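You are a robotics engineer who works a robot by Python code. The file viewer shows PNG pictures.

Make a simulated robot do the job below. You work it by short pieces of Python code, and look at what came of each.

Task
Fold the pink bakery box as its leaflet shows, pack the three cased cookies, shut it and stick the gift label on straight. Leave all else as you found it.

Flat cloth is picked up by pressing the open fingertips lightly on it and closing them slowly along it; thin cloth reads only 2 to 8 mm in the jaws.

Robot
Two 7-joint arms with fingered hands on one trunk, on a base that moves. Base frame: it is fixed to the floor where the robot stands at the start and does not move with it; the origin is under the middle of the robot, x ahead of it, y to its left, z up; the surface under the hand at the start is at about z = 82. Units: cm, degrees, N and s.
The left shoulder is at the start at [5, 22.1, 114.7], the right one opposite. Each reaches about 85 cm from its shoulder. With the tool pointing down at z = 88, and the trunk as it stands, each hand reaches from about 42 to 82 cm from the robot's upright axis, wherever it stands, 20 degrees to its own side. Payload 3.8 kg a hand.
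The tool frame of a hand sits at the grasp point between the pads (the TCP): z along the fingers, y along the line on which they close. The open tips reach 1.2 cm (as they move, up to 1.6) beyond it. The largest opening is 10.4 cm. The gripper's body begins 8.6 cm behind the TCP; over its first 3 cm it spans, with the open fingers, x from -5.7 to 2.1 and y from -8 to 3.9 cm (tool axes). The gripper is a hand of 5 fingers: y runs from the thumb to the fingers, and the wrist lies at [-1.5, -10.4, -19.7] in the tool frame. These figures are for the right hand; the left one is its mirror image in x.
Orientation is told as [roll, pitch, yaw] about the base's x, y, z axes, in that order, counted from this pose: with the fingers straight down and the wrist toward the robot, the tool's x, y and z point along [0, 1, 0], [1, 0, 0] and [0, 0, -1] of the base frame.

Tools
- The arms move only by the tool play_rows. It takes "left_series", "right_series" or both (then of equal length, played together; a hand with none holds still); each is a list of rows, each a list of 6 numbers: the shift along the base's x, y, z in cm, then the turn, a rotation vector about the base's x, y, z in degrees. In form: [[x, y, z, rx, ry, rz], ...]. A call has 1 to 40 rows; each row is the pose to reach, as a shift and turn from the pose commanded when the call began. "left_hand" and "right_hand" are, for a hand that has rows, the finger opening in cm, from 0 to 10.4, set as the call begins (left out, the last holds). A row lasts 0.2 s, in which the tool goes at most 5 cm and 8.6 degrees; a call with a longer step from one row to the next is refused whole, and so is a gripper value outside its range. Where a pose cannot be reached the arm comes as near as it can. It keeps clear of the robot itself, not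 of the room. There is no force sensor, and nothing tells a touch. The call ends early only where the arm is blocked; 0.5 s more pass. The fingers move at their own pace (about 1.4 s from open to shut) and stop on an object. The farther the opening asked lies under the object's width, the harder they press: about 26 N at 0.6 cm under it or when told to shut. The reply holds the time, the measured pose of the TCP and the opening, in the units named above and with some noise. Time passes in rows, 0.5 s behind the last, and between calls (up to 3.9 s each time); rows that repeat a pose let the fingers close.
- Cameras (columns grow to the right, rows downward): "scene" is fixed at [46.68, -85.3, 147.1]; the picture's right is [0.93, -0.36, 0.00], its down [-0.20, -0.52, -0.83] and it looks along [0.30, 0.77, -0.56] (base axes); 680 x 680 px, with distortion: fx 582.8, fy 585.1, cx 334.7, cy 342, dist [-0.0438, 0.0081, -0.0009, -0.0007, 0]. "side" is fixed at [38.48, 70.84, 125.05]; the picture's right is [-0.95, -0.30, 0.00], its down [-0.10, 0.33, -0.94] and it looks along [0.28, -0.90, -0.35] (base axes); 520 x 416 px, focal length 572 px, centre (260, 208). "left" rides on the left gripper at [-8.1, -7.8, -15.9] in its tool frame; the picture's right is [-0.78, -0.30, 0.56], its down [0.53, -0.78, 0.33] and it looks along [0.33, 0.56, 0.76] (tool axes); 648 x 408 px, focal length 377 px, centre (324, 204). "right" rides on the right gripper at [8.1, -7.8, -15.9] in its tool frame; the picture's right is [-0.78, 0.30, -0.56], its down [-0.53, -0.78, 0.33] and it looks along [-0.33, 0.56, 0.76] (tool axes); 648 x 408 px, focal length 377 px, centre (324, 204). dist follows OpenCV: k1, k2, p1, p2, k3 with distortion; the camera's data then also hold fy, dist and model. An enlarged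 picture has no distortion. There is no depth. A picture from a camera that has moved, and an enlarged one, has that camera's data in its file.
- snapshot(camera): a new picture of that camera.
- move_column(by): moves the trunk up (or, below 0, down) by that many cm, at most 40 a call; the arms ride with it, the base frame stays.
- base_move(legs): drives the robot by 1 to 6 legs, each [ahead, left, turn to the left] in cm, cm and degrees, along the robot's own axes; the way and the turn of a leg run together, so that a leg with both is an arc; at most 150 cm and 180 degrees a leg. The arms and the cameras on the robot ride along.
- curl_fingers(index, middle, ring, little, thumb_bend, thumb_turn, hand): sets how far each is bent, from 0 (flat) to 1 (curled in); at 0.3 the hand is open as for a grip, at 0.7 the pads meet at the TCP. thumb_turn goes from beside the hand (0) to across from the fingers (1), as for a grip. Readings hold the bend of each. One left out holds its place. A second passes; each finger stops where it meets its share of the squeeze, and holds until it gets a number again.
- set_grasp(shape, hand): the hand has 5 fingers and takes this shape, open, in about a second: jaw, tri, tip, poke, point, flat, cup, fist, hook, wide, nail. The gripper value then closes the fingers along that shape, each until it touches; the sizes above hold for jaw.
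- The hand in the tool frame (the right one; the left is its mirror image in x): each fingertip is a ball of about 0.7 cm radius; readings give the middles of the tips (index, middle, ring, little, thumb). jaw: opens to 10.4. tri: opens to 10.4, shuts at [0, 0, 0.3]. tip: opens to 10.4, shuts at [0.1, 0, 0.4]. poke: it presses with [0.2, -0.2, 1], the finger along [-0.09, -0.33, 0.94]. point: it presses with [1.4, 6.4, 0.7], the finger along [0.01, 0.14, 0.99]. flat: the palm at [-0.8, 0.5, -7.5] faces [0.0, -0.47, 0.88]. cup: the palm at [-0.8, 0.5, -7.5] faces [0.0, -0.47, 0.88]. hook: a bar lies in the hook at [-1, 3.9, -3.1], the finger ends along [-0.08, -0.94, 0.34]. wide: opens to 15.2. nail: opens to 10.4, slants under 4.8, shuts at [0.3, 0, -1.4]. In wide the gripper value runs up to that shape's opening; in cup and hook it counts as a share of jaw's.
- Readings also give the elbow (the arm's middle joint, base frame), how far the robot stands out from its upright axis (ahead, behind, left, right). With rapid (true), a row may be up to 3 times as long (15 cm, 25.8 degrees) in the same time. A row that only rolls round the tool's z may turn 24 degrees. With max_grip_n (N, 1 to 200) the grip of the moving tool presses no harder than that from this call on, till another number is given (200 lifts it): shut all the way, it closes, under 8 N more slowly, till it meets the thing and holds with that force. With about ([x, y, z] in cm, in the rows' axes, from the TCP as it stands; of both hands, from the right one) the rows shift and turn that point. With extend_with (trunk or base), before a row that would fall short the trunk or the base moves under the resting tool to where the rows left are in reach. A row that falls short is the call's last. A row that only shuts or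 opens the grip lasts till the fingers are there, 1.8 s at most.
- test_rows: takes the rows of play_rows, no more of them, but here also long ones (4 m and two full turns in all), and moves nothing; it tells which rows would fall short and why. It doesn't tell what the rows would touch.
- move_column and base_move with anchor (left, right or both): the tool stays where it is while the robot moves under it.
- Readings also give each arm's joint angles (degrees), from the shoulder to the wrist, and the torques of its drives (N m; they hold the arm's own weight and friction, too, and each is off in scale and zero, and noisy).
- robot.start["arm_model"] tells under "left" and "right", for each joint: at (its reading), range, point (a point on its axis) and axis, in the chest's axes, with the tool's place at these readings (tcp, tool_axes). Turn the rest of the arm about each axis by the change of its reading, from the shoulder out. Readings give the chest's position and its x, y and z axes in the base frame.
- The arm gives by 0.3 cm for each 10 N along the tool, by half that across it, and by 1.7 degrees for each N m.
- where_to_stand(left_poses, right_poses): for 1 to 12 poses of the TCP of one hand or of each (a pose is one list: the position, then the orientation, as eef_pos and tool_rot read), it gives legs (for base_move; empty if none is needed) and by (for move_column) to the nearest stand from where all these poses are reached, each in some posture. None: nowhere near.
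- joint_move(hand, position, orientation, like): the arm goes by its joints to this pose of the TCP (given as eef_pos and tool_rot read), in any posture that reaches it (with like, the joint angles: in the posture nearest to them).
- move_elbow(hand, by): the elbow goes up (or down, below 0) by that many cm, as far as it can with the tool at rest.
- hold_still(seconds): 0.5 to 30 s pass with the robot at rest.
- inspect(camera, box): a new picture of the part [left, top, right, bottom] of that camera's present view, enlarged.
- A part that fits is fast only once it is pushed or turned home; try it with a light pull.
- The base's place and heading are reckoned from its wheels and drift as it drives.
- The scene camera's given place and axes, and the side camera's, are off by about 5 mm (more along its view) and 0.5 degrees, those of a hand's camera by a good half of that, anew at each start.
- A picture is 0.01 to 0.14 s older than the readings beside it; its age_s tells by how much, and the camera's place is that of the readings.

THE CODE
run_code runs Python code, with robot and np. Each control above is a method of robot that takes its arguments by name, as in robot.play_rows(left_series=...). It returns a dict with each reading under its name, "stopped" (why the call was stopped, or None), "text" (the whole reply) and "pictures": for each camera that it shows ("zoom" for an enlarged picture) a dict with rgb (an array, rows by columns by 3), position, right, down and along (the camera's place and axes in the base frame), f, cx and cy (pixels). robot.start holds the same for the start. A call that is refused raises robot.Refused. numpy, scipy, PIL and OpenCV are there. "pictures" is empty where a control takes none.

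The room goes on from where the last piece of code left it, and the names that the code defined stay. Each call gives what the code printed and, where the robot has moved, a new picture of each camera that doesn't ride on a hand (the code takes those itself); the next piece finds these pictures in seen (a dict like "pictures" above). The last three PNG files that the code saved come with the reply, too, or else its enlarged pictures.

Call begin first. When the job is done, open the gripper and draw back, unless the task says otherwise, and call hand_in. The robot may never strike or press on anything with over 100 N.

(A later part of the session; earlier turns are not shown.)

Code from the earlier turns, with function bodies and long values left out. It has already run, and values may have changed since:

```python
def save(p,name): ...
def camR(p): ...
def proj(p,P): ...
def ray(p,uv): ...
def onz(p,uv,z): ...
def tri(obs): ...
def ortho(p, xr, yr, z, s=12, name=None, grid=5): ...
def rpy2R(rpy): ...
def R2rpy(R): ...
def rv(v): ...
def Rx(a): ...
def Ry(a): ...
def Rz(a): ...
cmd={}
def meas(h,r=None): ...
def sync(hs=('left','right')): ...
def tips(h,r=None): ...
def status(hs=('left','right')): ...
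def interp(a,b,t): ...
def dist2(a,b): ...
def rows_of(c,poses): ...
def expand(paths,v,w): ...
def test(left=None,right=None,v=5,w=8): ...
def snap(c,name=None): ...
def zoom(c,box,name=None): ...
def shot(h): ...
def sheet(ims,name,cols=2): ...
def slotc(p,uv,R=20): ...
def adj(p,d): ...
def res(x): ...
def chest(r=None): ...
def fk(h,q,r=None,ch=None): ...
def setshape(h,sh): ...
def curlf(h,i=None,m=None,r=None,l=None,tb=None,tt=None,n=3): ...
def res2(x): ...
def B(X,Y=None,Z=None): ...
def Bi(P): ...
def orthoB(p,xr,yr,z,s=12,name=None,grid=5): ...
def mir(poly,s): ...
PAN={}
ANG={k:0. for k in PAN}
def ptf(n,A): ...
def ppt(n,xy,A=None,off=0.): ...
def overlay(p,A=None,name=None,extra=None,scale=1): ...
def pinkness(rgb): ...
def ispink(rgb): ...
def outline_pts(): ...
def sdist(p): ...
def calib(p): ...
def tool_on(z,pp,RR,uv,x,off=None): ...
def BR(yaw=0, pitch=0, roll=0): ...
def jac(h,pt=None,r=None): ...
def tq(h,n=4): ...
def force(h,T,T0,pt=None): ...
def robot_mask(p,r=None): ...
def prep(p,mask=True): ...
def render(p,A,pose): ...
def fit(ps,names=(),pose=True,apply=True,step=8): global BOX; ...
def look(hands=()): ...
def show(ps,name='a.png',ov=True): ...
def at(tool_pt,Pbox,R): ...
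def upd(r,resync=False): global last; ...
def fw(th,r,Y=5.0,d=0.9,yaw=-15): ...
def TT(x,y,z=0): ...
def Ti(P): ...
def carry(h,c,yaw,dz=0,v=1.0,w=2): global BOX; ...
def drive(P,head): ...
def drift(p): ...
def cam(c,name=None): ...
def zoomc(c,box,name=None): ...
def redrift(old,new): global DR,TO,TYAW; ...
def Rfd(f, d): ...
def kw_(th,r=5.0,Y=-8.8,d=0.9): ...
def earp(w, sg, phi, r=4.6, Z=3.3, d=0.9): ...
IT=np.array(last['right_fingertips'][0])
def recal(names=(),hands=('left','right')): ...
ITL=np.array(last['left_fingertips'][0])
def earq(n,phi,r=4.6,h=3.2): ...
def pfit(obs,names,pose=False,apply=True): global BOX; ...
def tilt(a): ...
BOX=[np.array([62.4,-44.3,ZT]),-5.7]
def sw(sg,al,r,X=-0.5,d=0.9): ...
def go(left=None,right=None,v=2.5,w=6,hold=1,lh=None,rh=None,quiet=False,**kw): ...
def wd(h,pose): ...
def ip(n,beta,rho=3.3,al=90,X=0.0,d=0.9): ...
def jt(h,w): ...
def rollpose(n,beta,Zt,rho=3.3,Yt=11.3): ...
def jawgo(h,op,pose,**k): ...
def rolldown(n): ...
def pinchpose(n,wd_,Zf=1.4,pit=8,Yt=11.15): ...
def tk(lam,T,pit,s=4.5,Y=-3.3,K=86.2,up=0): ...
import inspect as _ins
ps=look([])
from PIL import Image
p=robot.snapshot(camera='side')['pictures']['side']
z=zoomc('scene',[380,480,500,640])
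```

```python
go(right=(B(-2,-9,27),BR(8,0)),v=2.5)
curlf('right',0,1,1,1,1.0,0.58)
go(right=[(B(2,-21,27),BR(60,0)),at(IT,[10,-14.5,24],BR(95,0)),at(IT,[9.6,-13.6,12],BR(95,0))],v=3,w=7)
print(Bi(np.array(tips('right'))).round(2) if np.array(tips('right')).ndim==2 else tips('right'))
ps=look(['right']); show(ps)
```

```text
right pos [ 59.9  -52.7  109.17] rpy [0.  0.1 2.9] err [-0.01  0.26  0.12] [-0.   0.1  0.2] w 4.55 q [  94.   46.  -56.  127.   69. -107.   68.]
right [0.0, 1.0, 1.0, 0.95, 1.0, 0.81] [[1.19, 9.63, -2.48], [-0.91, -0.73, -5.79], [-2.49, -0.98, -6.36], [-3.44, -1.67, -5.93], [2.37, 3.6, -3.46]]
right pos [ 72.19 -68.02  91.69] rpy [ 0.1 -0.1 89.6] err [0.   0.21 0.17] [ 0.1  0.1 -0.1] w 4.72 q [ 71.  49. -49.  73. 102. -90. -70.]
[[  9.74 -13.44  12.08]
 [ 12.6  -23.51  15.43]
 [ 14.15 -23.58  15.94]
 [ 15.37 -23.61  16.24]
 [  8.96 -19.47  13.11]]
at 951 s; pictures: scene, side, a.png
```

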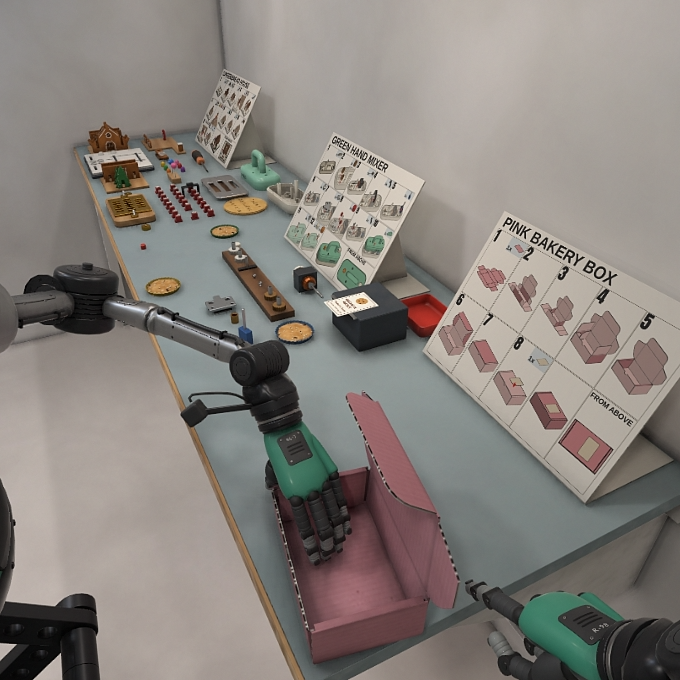

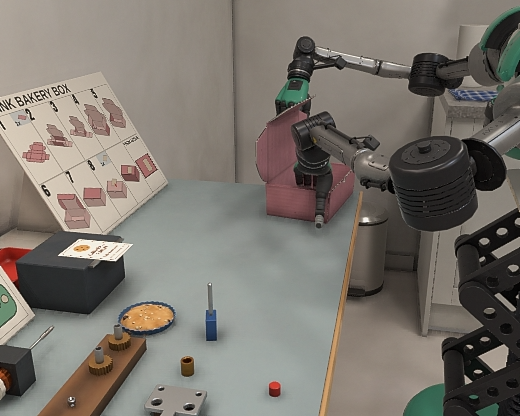

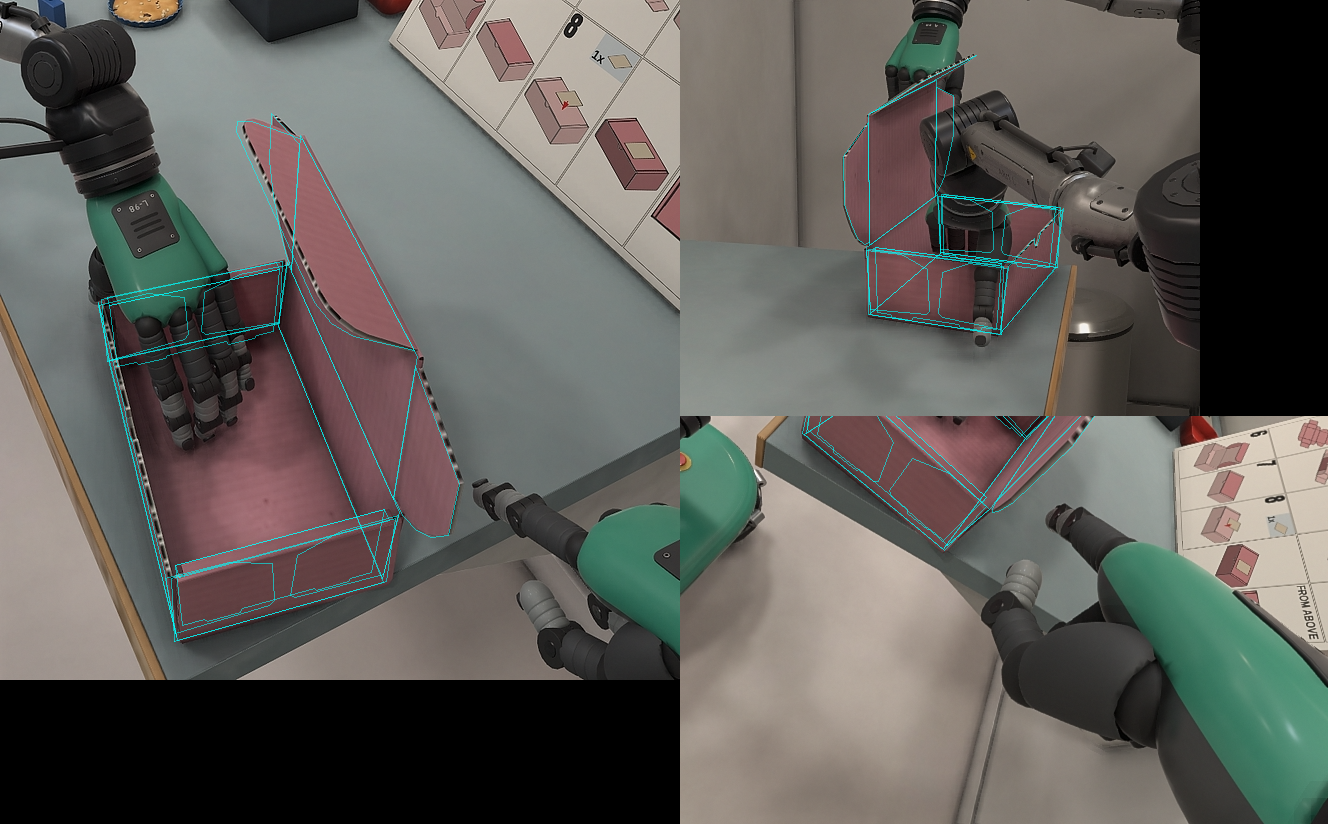

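```python
def flap_pt(th,side,s=4.2,Z=12.0,lean=1.0):
    t=np.radians(th); sg=1 if side=='L' else -1
    X=6.95-s*np.sin(t)+0.85*np.cos(t)-lean*np.cos(t)*np.clip(th/30,0,1)*(1 if th<90 else 0.6)
    Y=sg*(9.2+s*np.cos(t)+0.85*np.sin(t))
    return [X,Y,Z]
path=[at(IT,flap_pt(t,'R'),BR(95-min(t,90)/9,0)) for t in range(0,111,10)]
go(right=path,v=0.8,w=3,hold=2)
print(Bi(np.array(tips('right')))[0].round(2),flap_pt(110,'R'))
ANG['WR']=108
ps=look(['right']); fit(ps,['WR','lid','T']); show(ps)
```

```text
right pos [ 64.52 -62.53  91.8 ] rpy [ 0.2 -0.5 79.1] err [0.2  0.12 0.28] [ 0.5  0.1 -0.6] w 5.15 q [ 61.  63. -47. 104. 102. -74. -45.]
[ 2.98 -8.46 12.19] [np.float64(2.9177859568677675), np.float64(-8.562254125700212), 12.0]
pose [ 62.62 -44.22  -5.6 ] {'WR': np.float64(100.3), 'lid': np.float64(40.2), 'T': np.float64(48.2)}
at 956 s; pictures: scene, side, a.png
```

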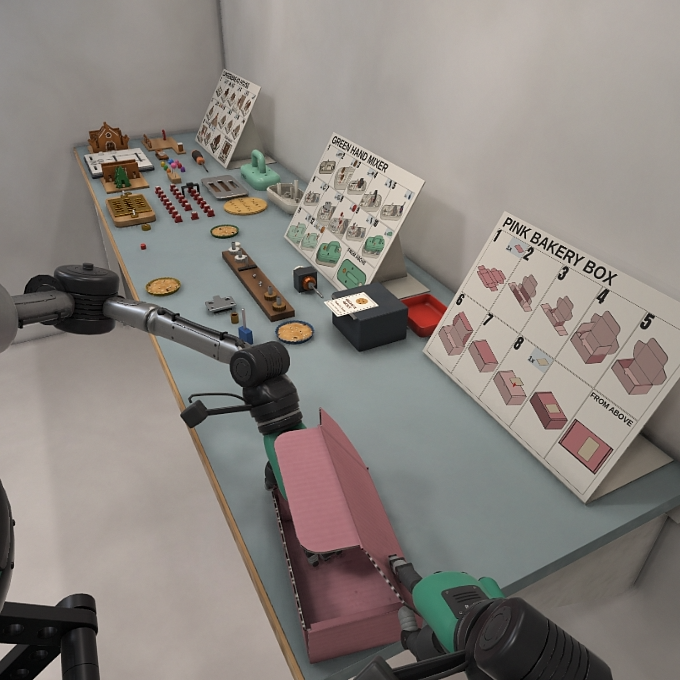

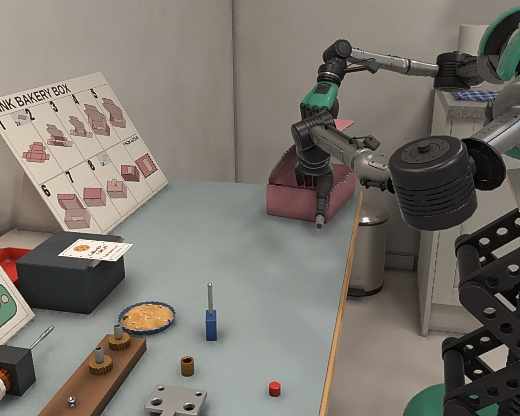

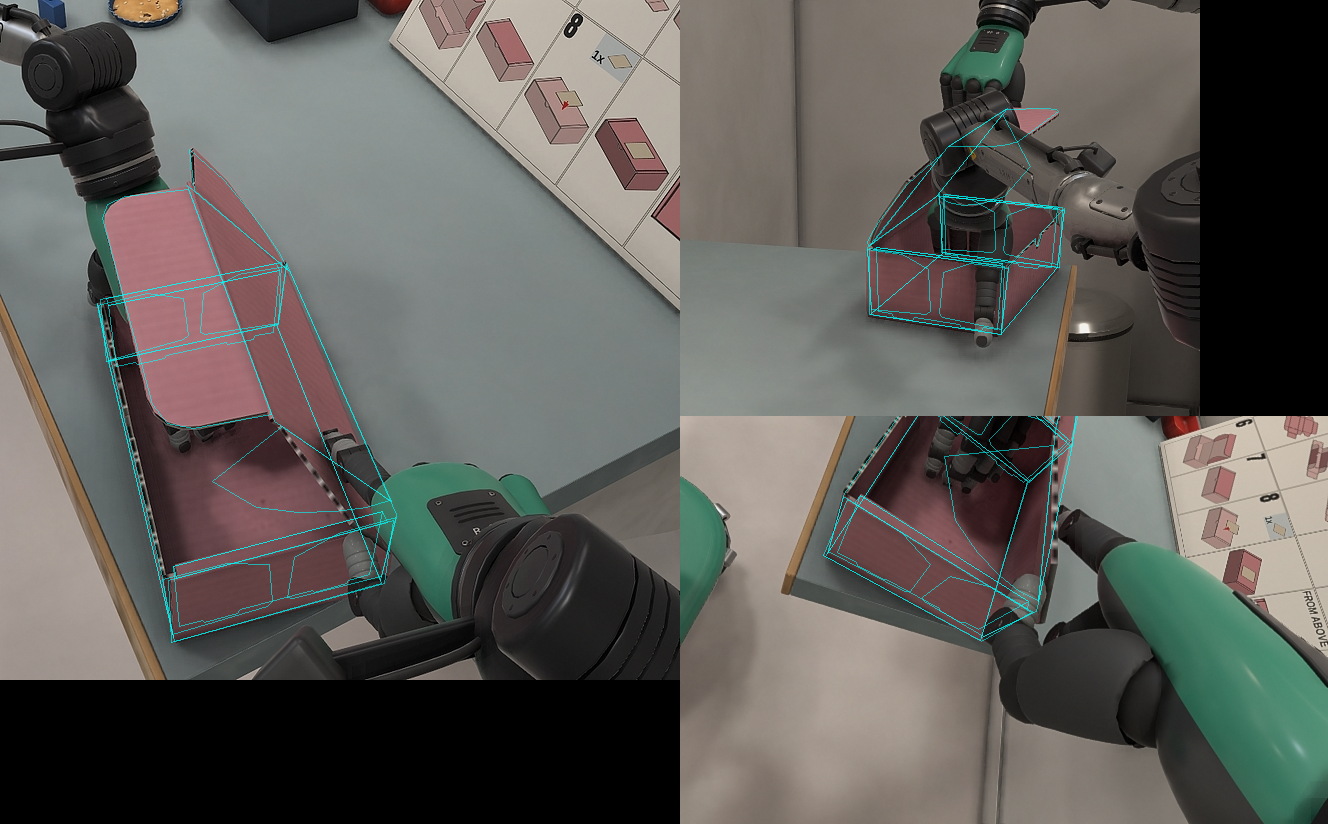

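```python
go(right=[at(IT,[3.0,-12,12],BR(85,0)),at(IT,[9.6,-13,12],BR(90,0)),at(IT,[9.6,-18,12],BR(90,0))],v=1.2,w=3)
ANG.update(WR=0,lid=10,T=52)
ps=look(['right']); fit(ps,['WR','lid','T']); show(ps)
```

```text
right pos [ 70.76 -72.67  91.49] rpy [ 0.1  0.  84.2] err [ 0.08  0.08 -0.03] [ 0.   0.1 -0.2] w 5.0 q [ 67.  56. -45.  76. 104. -89. -68.]
pose [ 62.65 -44.23  -6.69] {'WR': np.float64(11.4), 'lid': np.float64(22.6), 'T': np.float64(50.7)}
at 960 s; pictures: scene, side, a.png
```

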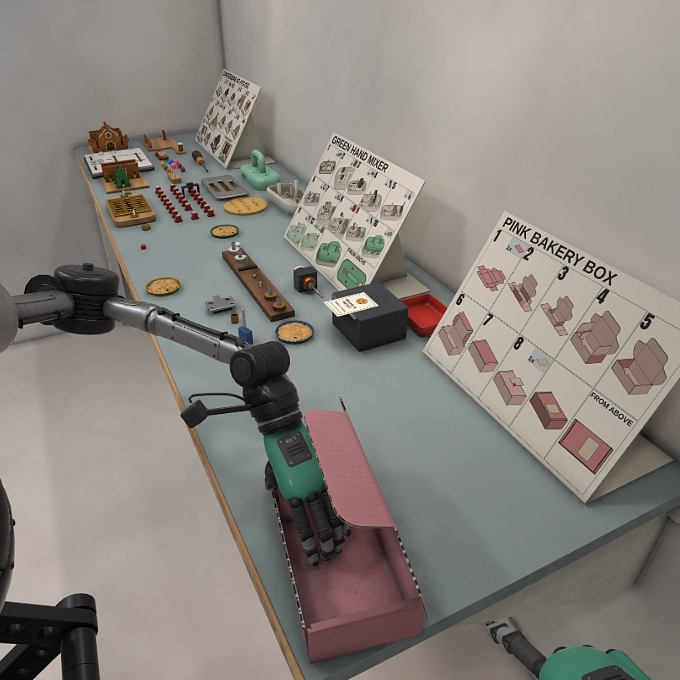

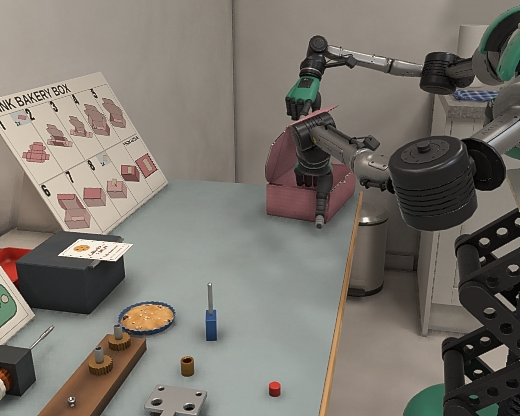

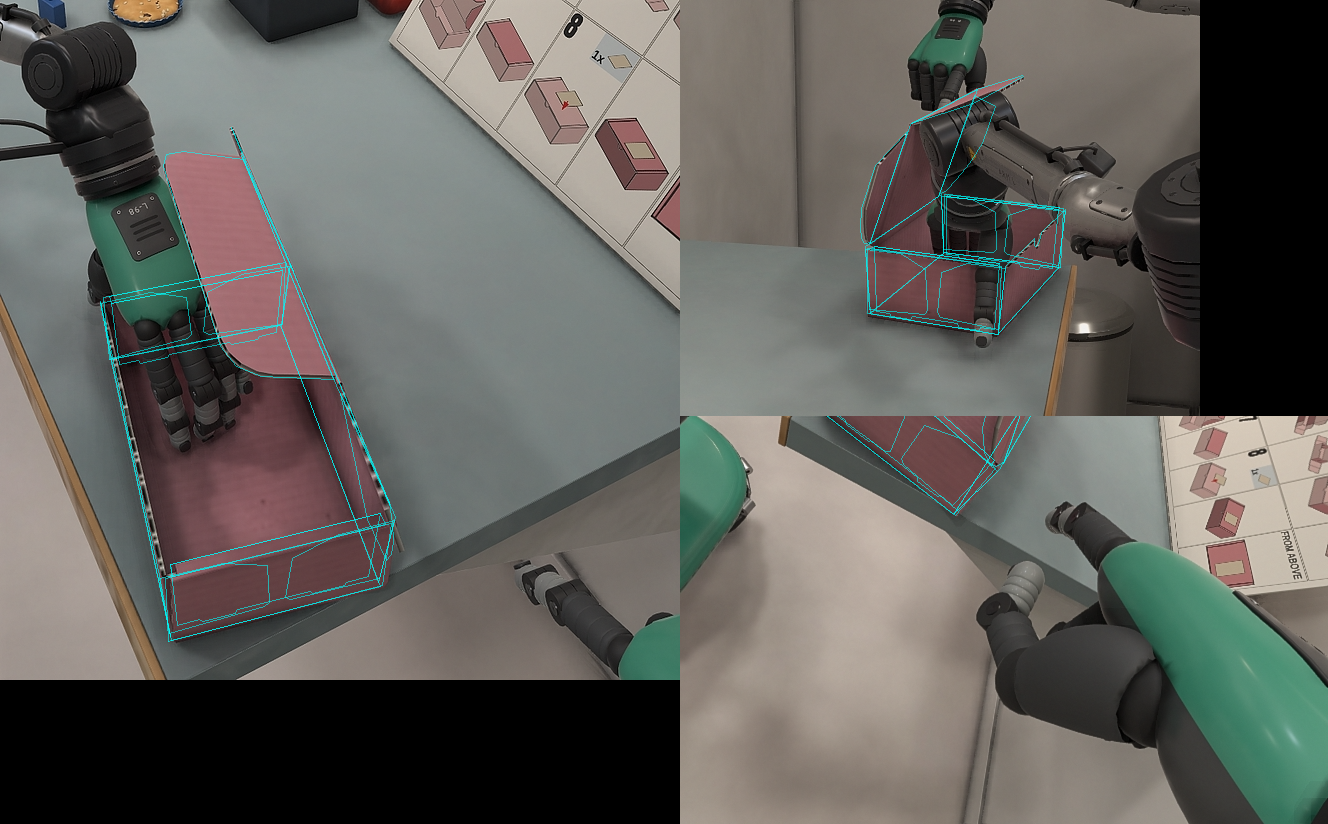

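```python
BOX=[np.array([62.7,-44.2,82.05]),-5.45]
def lid_pt(lam,u,Y,off):
    A=dict(ANG); A['lid']=lam
    return ppt('lid',[13+u,Y],A,off=off)[0]
print(lid_pt(22,6.5,-6.5,0.8),lid_pt(-45,6.5,-6.5,0.8))
go(right=[at(IT,[4,-19,13],BR(75,0)),at(IT,[-2,-16,13],BR(55,0))],v=2,w=6,quiet=True)
curlf('right',0,1,1,1,0.0,1.0)
go(right=[at(IT,[0,-9,13],BR(52,0)),at(IT,lid_pt(32,6.5,-6.5,0.8),BR(50,0))],v=1.5,w=4,quiet=True)
go(right=[at(IT,lid_pt(l,6.5,-6.5,0.8),BR(50,0)) for l in range(20,-46,-5)],v=1.0,w=4,hold=2)
ANG['lid']=-45
ps=look(['right']); fit(ps,['lid','T','WR'],pose=False); show(ps,'a.png')
go(right=[at(IT,lid_pt(l,6.5,-6.5,0.8),BR(50,0)) for l in (-30,-15,0,10)]+[at(IT,[2,-12,13],BR(50,0))],v=1.5,w=4,hold=2)
ANG['lid']=-20
ps=look(['right']); fit(ps,['lid','T','WR'],pose=False); show(ps,'b.png')
```

```text
[ 4.086 -6.5   12.718] [11.237 -6.5   11.654]
right [0.01, 1.0, 1.0, 1.0, 0.0, 0.96] [[1.1, 9.6, -2.55], [-0.91, -0.73, -5.79], [-2.44, -0.93, -6.31], [-3.72, -1.03, -6.73], [0.22, -7.73, -0.75]]
right pos [ 67.33 -59.02  91.36] rpy [-0.1 -0.6 45. ] err [0.05 0.31 0.19] [ 0.4 -0.5  0.4] w 16.38 q [ 56.  60. -44. 114.  74. -66.   0.]
pose [ 62.7  -44.2   -5.45] {'lid': np.float64(-45.7), 'T': np.float64(57.9), 'WR': np.float64(4.3)}
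right pos [ 57.59 -63.7   92.64] rpy [ 0.   0.  44.6] err [0.03 0.23 0.12] [0.  0.  0.1] w 16.05 q [ 45.  88. -38. 133.  87. -53.   2.]
pose [ 62.7  -44.2   -5.45] {'lid': np.float64(-24.6), 'T': np.float64(61.2), 'WR': np.float64(5.3)}
at 976 s; pictures: scene, side, a.png, b.png
```

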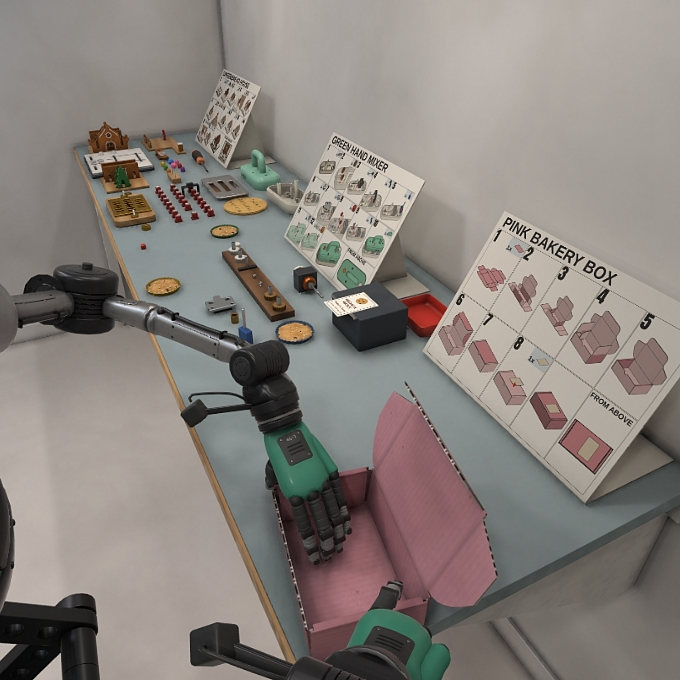

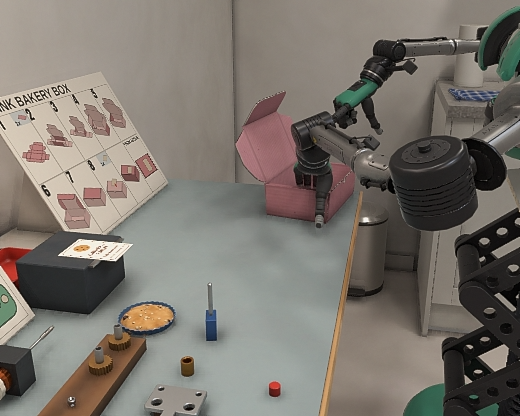

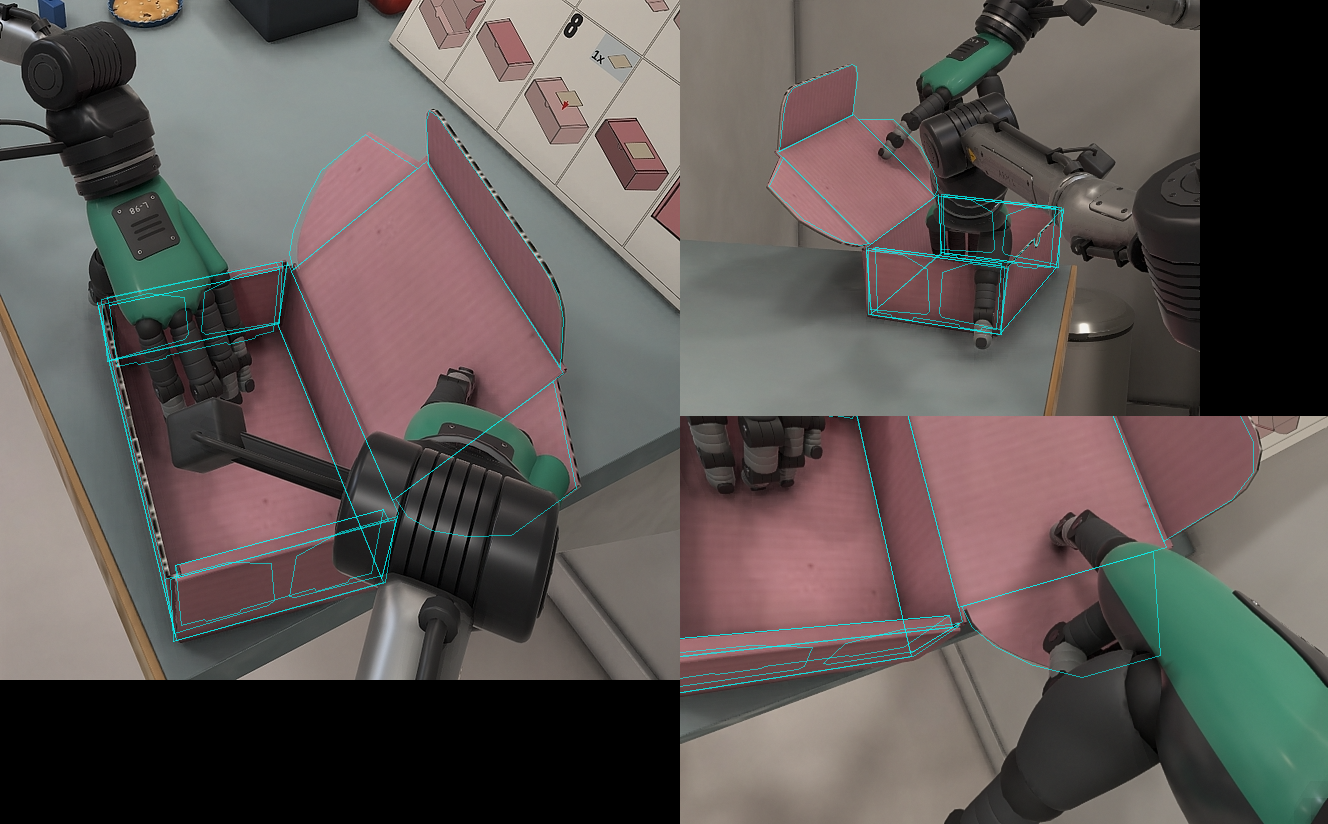

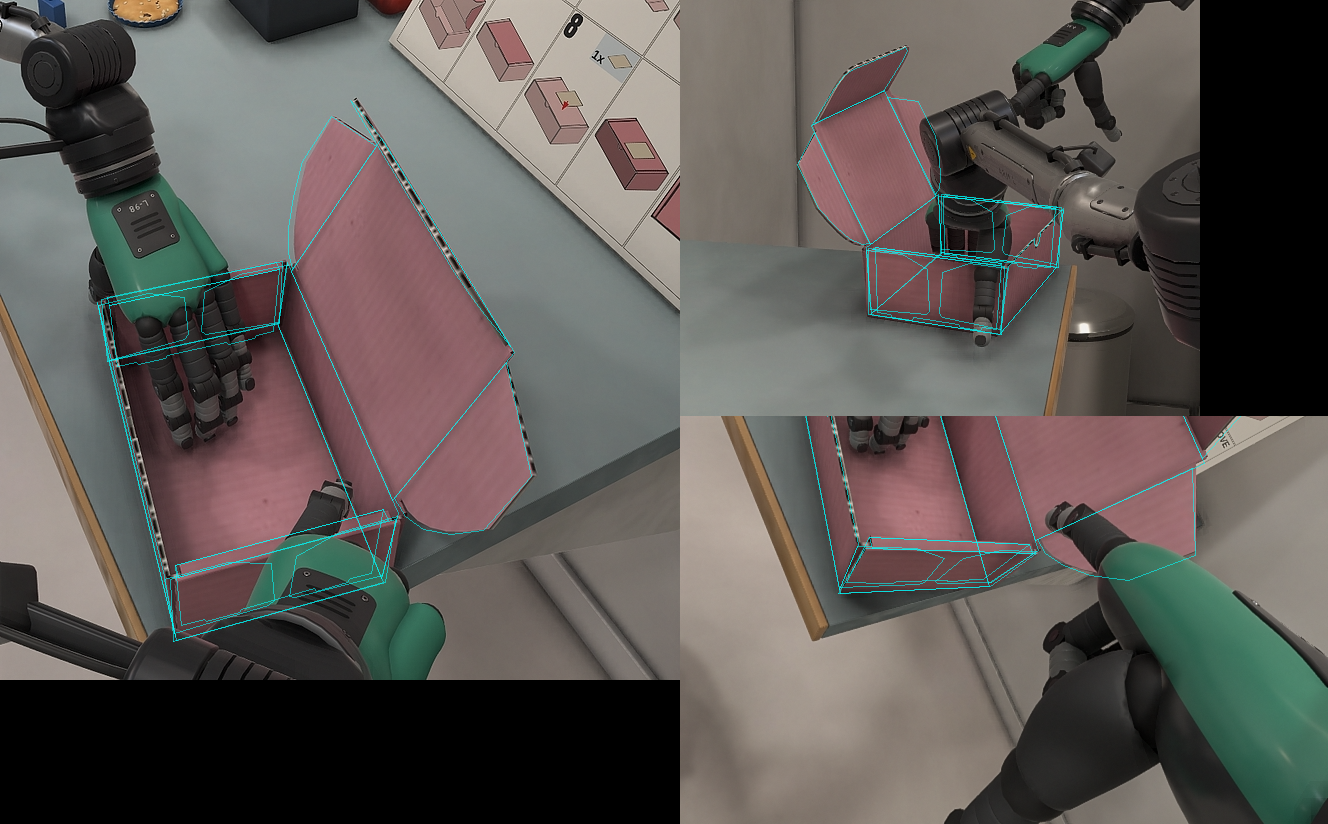

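```python
def flap_pose(th,side,lam0,lean=None,psi=None,over=2.0):
    sg=1 if side=='L' else -1; W='W'+side; tip=ITL if side=='L' else IT
    if lean is None: lean=np.interp(th,[0,20,40,60,90,120],[0,13,13,9,2,-6])
    if psi is None: psi=np.interp(th,[0,30,60,80,120],[50,35,22,22,30])
    A=dict(ANG); A['lid']=lam0+lean; A[W]=th
    R=BR(-sg*psi,0); Rb=Rz(-BOX[1])@R
    f=Rb@np.array([-0.06*sg,0.88,0.47]); nf=np.array([np.sin(np.radians(psi)),sg*np.cos(np.radians(psi)),0])
    E=ppt(W,[18.7,sg*14.9],A,off=-0.1)[0]
    P1=E+0.85*nf+over*f
    P2=ppt(W,[19.3,sg*(9.2+4.2)],A,off=-0.9)[0]
    k=np.clip((th-55)/20,0,1)
    P=(1-k)*P1+k*P2
    return at(tip,P,R),P
for t in (-15,0,15,30,45,60,75,90,105,120): print(t,flap_pose(t,'R',-24.6)[1].round(2),wd('right',flap_pose(t,'R',-24.6)[0]))
p0,P0=flap_pose(-15,'R',-24.6)
go(right=[at(IT,[3,-18,13],BR(50,0)),at(IT,[P0[0],-18.5,P0[2]+0.3],BR(50,0)),p0],v=2,w=5,quiet=True)
go(right=[flap_pose(t,'R',-24.6)[0] for t in range(-10,71,10)],v=0.8,w=3,hold=2)
ANG.update(lid=-17,WR=68)
ps=look(['right']); fit(ps,['lid','T','WR'],pose=False); show(ps,'a.png')
```

```text
-15 [ 12.66 -13.8   10.1 ] 41.2
0 [ 11.36 -14.02  10.8 ] 39.9
15 [  9.18 -14.08  11.68] 35.4
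30 [  7.59 -13.77  12.08] 31.6
45 [  6.58 -13.1   12.44] 29.0
60 [  6.04 -12.14  13.09] 27.2
75 [  5.81 -11.16  14.08] 27.1
90 [  5.92 -10.1   14.3 ] 27.6
105 [ 6.37 -8.98 14.39] 28.7
120 [ 7.07 -7.88 14.29] 30.0
right pos [ 58.69 -59.81  93.4 ] rpy [ 0.2 -0.3 16.5] err [0.1  0.22 0.11] [ 0.3 -0.2 -0. ] w 15.52 q [ 51.  72. -41. 140.  56. -75.  47.]
pose [ 62.7  -44.2   -5.45] {'lid': np.float64(-13.7), 'T': np.float64(61.0), 'WR': np.float64(75.6)}
at 985 s; pictures: scene, side, a.png
```

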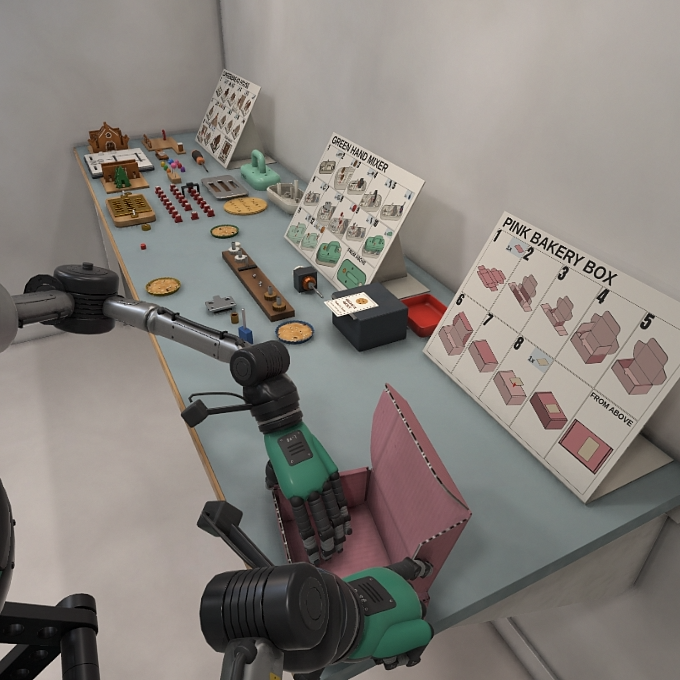

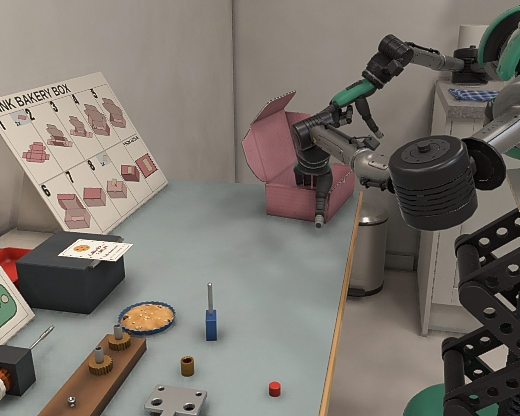

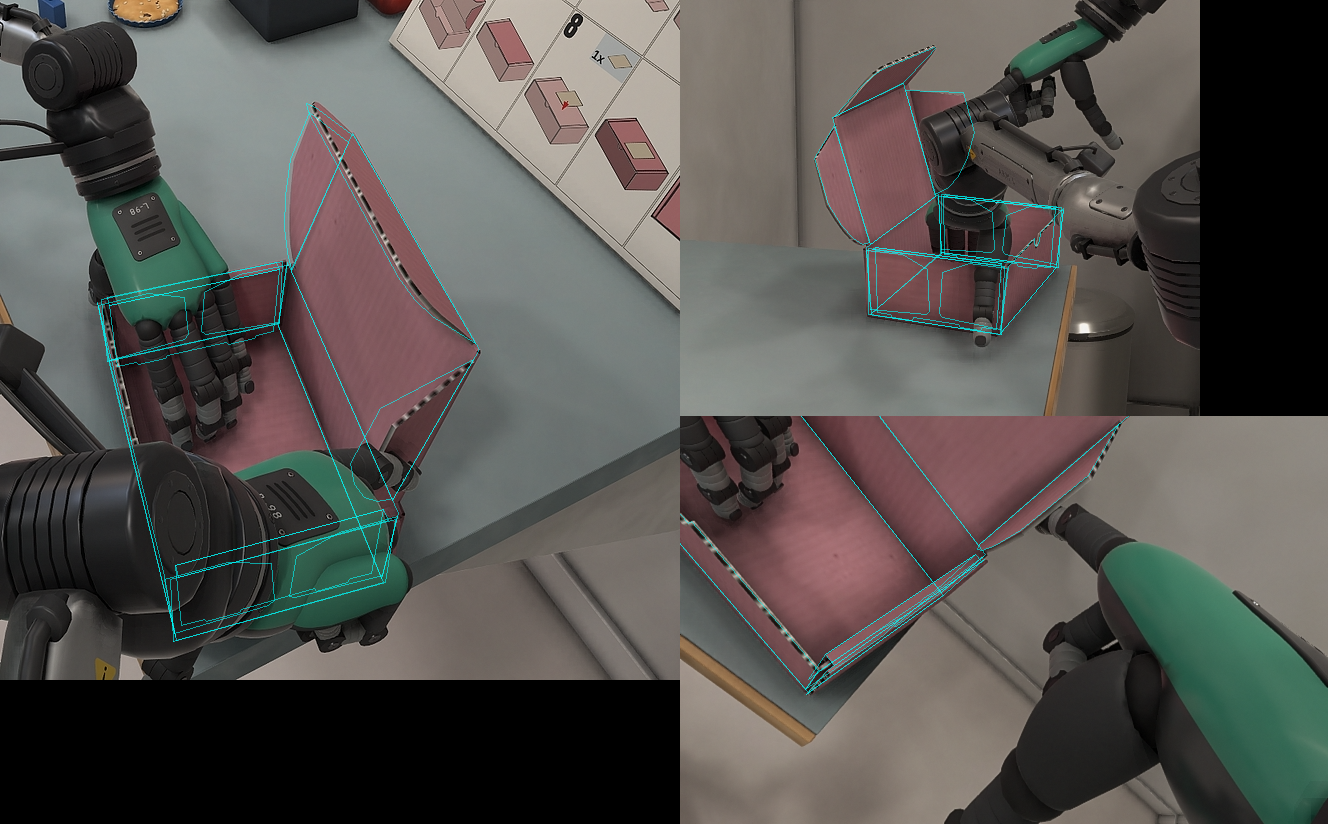

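```python
def flap_tip(th,side,lam,s=3.7,u=6.3,psi=30):
    sg=1 if side=='L' else -1; W='W'+side; tip=ITL if side=='L' else IT
    A=dict(ANG); A['lid']=lam; A[W]=th
    return at(tip,ppt(W,[13+u,sg*(9.2+s)],A,off=-0.9)[0],BR(-sg*psi,0))
go(right=[flap_tip(t,'R',l,psi=p) for t,l,p in ((75,-16,25),(85,-18,28),(95,-21,32),(105,-24,36),(116,-27,40))],v=0.7,w=3,hold=3)
ANG.update(lid=-25,WR=112)
ps=look(['right']); fit(ps,['lid','WR'],pose=False); show(ps,'a.png')
p=cmd['right']
go(right=(p[0]+B(0,-5.5,0)-B(0,0,0),p[1]),v=1.0,hold=3)
ANG.update(lid=-22,WR=88)
ps=look(['right']); fit(ps,['lid','T','WR'],pose=False); show(ps,'b.png')
```

```text
right pos [ 61.66 -59.46  93.66] rpy [ 0.4  0.  34.6] err [0.1  0.19 0.04] [0.3 0.2 0. ] w 15.26 q [ 53.  69. -41. 130.  69. -68.  21.]
pose [ 62.7  -44.2   -5.45] {'lid': np.float64(-21.5), 'WR': np.float64(125.9)}
right pos [ 61.25 -64.87  93.59] rpy [ 0.3  0.1 34.5] err [ 0.21  0.25 -0.03] [ 0.2  0.3 -0.1] w 16.07 q [ 48.  82. -37. 129.  79. -59.  12.]
pose [ 62.7  -44.2   -5.45] {'lid': np.float64(-22.7), 'T': np.float64(58.6), 'WR': np.float64(90.4)}
at 992 s; pictures: scene, side, a.png, b.png
```

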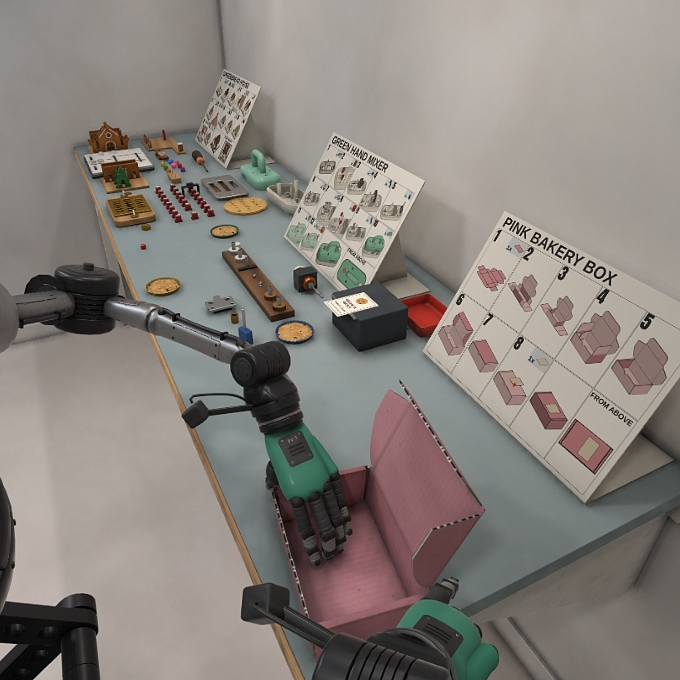

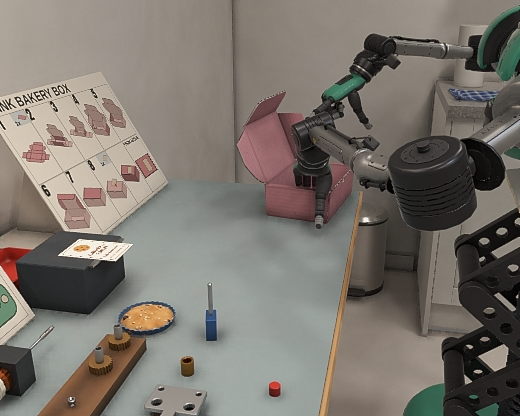

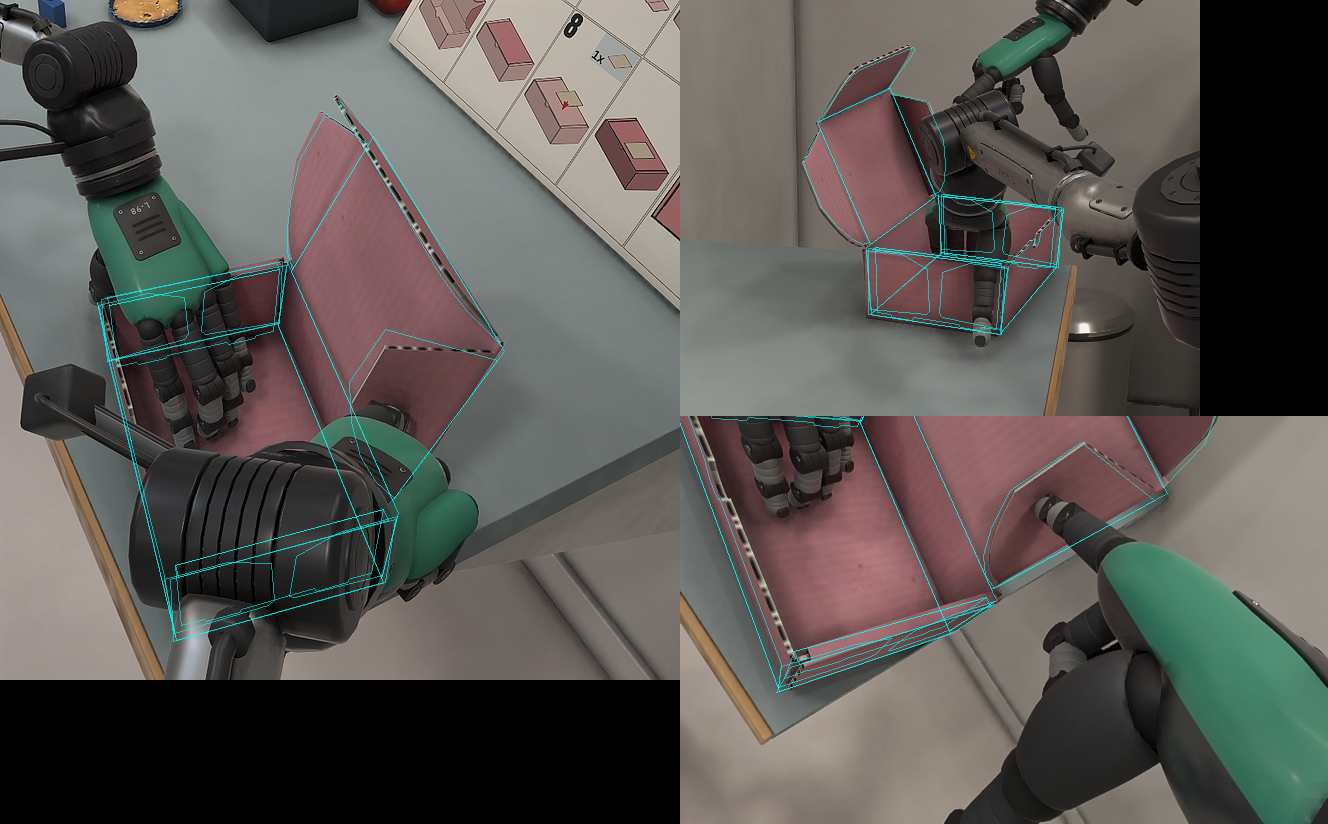

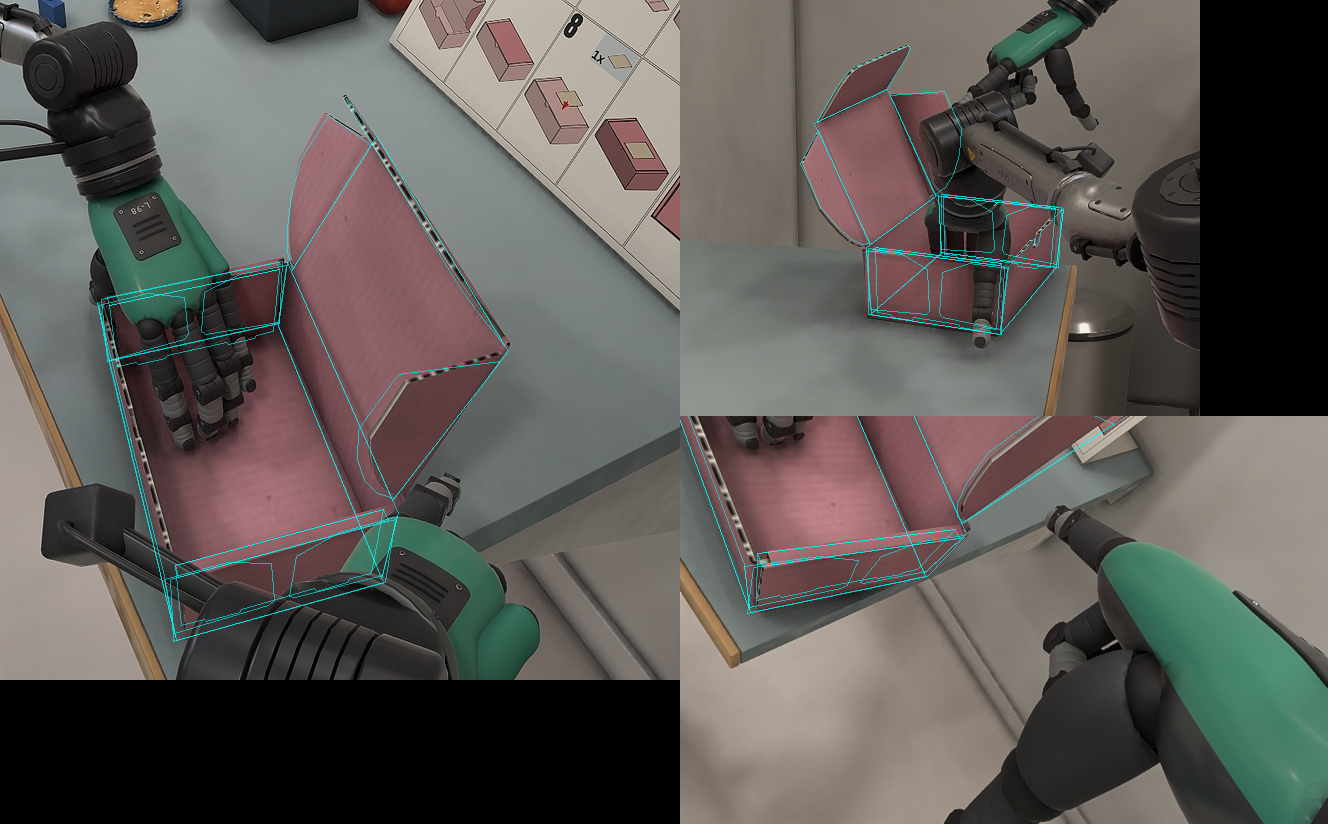

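```python
p=cmd['left']
go(left=[(p[0]+[0,0,2.4],p[1]),(p[0]+[0,0,12],p[1])],v=1.5,quiet=True)
p=cmd['left']
go(left=[(B(-3,15,17),BR(-55,0))],right=[(B(-6,-16,17),BR(30,0))],v=2,w=5)
curlf('left',0,1,1,1,0.0,1.0); curlf('right',.3,.3,.3,.3,0,1)
ps=look(['left','right']); fit(ps,['lid','T','WR']); show(ps,'a.png')
```

```text
left pos [ 61.   -28.91  99.05] rpy [  0.1  -0.1 -60.4] err [-0.14  0.07  0.  ] [-0.  -0.1  0.1] w 12.2 q [ 80.  61. -59. 118.  94. -70.  -8.]
right pos [ 55.49 -59.34  99.15] rpy [ 0.1 -0.1 24.9] err [0.28 0.22 0.1 ] [ 0.1 -0.   0.4] w 16.07 q [ 59.  77. -36. 144.  74. -77.  40.]
left [0.01, 0.99, 0.95, 0.89, 0.0, 0.96] [[-1.18, 9.49, -2.56], [0.93, -0.9, -5.63], [2.45, -1.83, -5.23], [3.31, -1.95, -4.53], [-0.23, -7.92, -0.76]]
right [0.3, 0.3, 0.32, 0.51, 0.0, 0.96] [[0.61, 5.88, 0.25], [-1.1, 5.81, 0.42], [-2.69, 5.77, 0.05], [-4.19, 3.57, -1.51], [0.19, -7.8, -0.78]]
pose [ 62.91 -44.03  -4.17] {'lid': np.float64(-21.5), 'T': np.float64(58.8), 'WR': np.float64(87.8)}
at 1004 s; pictures: scene, side, a.png
```

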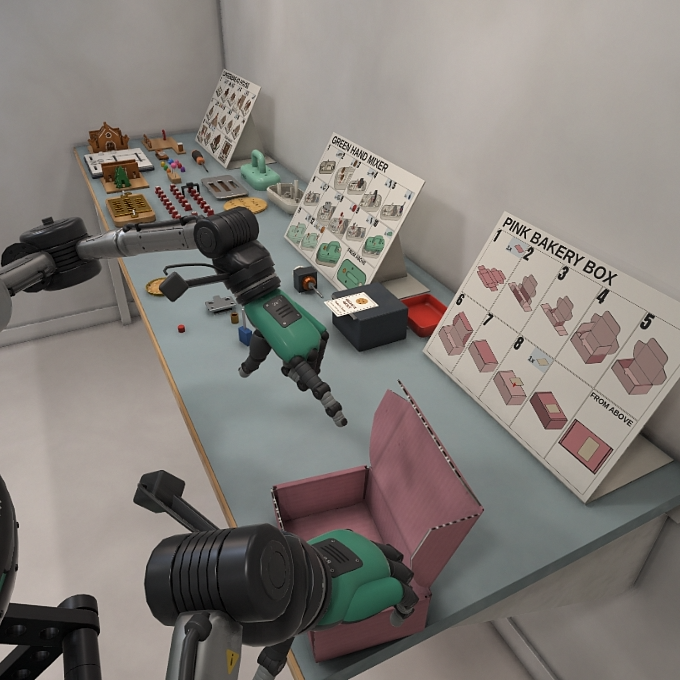

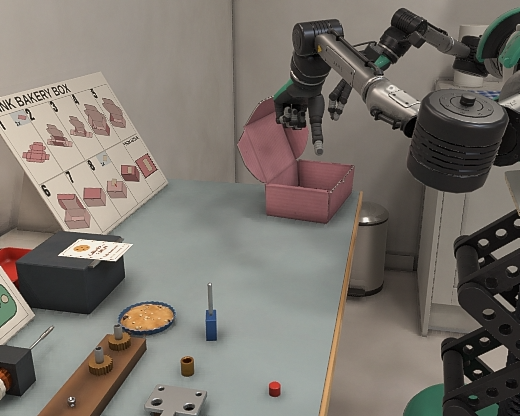

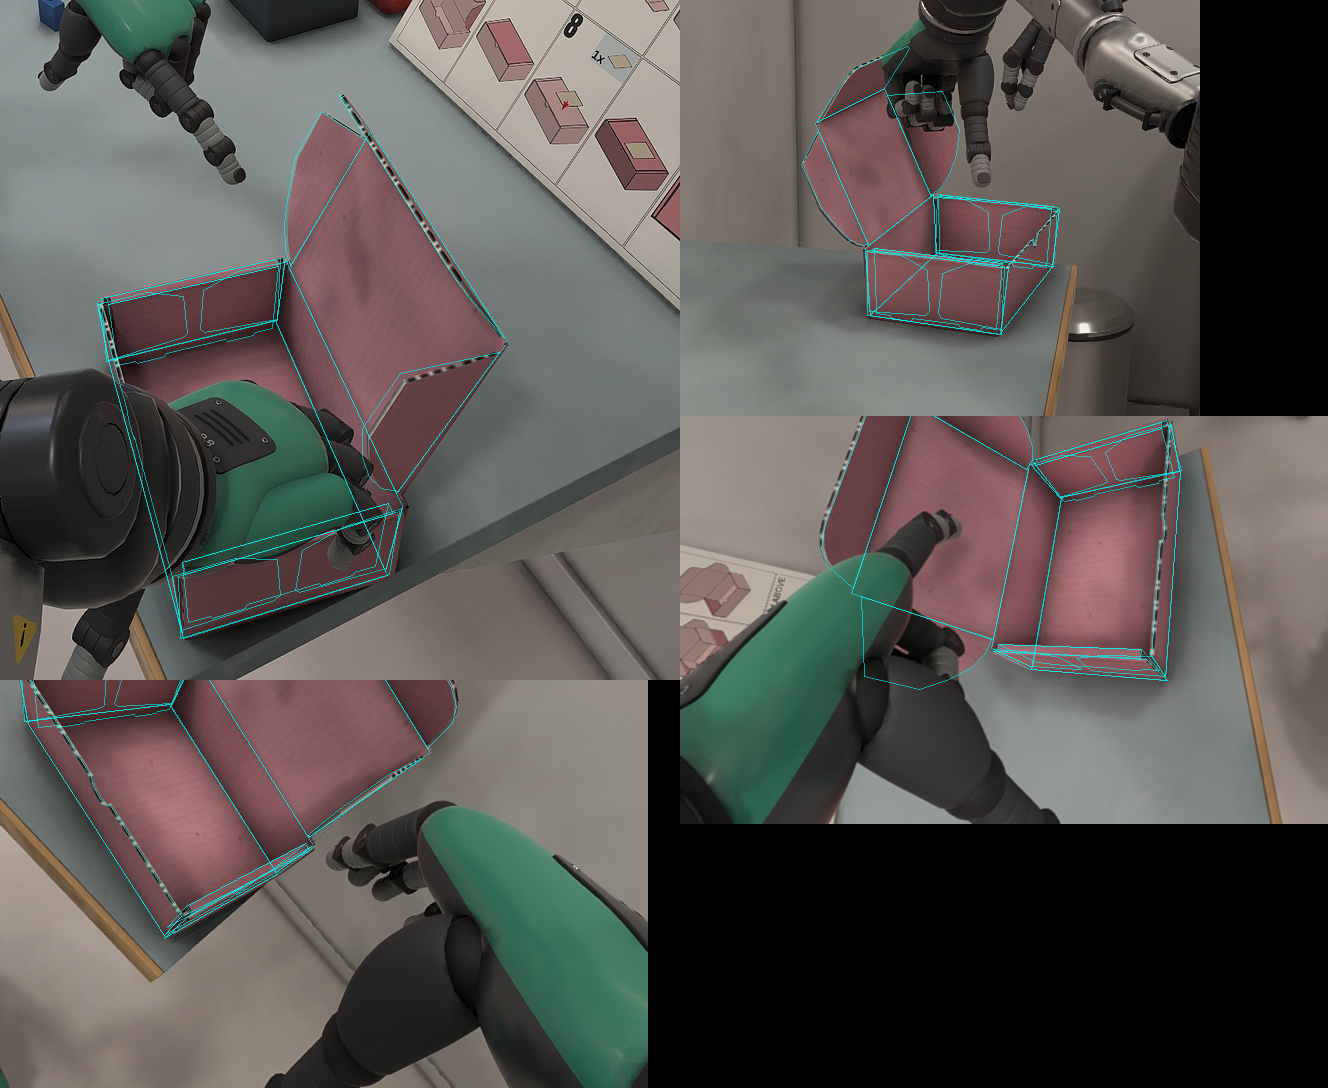

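```python
L0=-21.5
p0,P0=flap_pose(-15,'L',L0)
go(left=[at(ITL,[3,18,14],BR(-50,0)),at(ITL,[P0[0],18.5,P0[2]+0.3],BR(-50,0)),p0],v=2,w=5)
go(right=[(B(-6,-3,15),BR(10,0)),(B(-5.4,-1.5,9),BR(5,0))],v=2,w=5,quiet=True)
curlf('right',.3,.3,.3,.3,0,1)
T0=tq('right',2)
go(right=[(B(-5.4,-1.5,2.2),BR(5,0))],v=1.5,quiet=True)
go(right=[(B(-5.4,-1.5,0.3),BR(5,0))],v=0.5,hold=2)
print(force('right',tq('right',2),T0).round(1), Bi(np.array(tips('right'))).round(2))
go(left=[flap_pose(t,'L',L0)[0] for t in range(-10,71,10)],v=0.8,w=3,hold=2)
ANG.update(lid=-13,WL=65)
ps=look(['left']); fit(ps,['lid','WL'],pose=False); show(ps,'a.png')
```

```text
left pos [ 71.79 -22.62  89.91] rpy [ -0.1  -0.1 -54.4] err [ 0.12  0.06 -0.01] [-0.1  0.  -0.2] w 16.05 q [ 74.  54. -63.  93.  90. -62. -24.]
right [0.3, 0.3, 0.3, 0.32, 0.0, 1.0] [[0.61, 5.88, 0.25], [-1.1, 5.81, 0.42], [-2.66, 5.92, -0.01], [-4.39, 5.51, -1.78], [0.22, -7.78, -0.68]]
right pos [ 57.59 -44.83  83.37] rpy [ 0.  -2.2  0.7] err [0.17 0.3  1.02] [ 0.  -2.2 -0.1] w 12.21 q [ 63.  37. -79. 129.  22. -96.  83.]
[ 1.6 -2.3 12.6] [[  0.53  -0.15   1.17]
 [  0.45  -1.92   0.91]
 [  0.83  -3.46   1.49]
 [  0.5   -5.22   3.24]
 [-13.08  -1.75   1.65]]
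left pos [ 61.14 -27.66  93.22] rpy [ -0.2  -0.1 -25.9] err [ 0.01  0.05 -0.07] [-0.2 -0.   0.3] w 16.58 q [ 75.  65. -65. 130.  63. -68.  37.]
pose [ 62.91 -44.03  -4.17] {'lid': np.float64(-15.8), 'WL': np.float64(78.8)}
at 1023 s; pictures: scene, side, a.png
```

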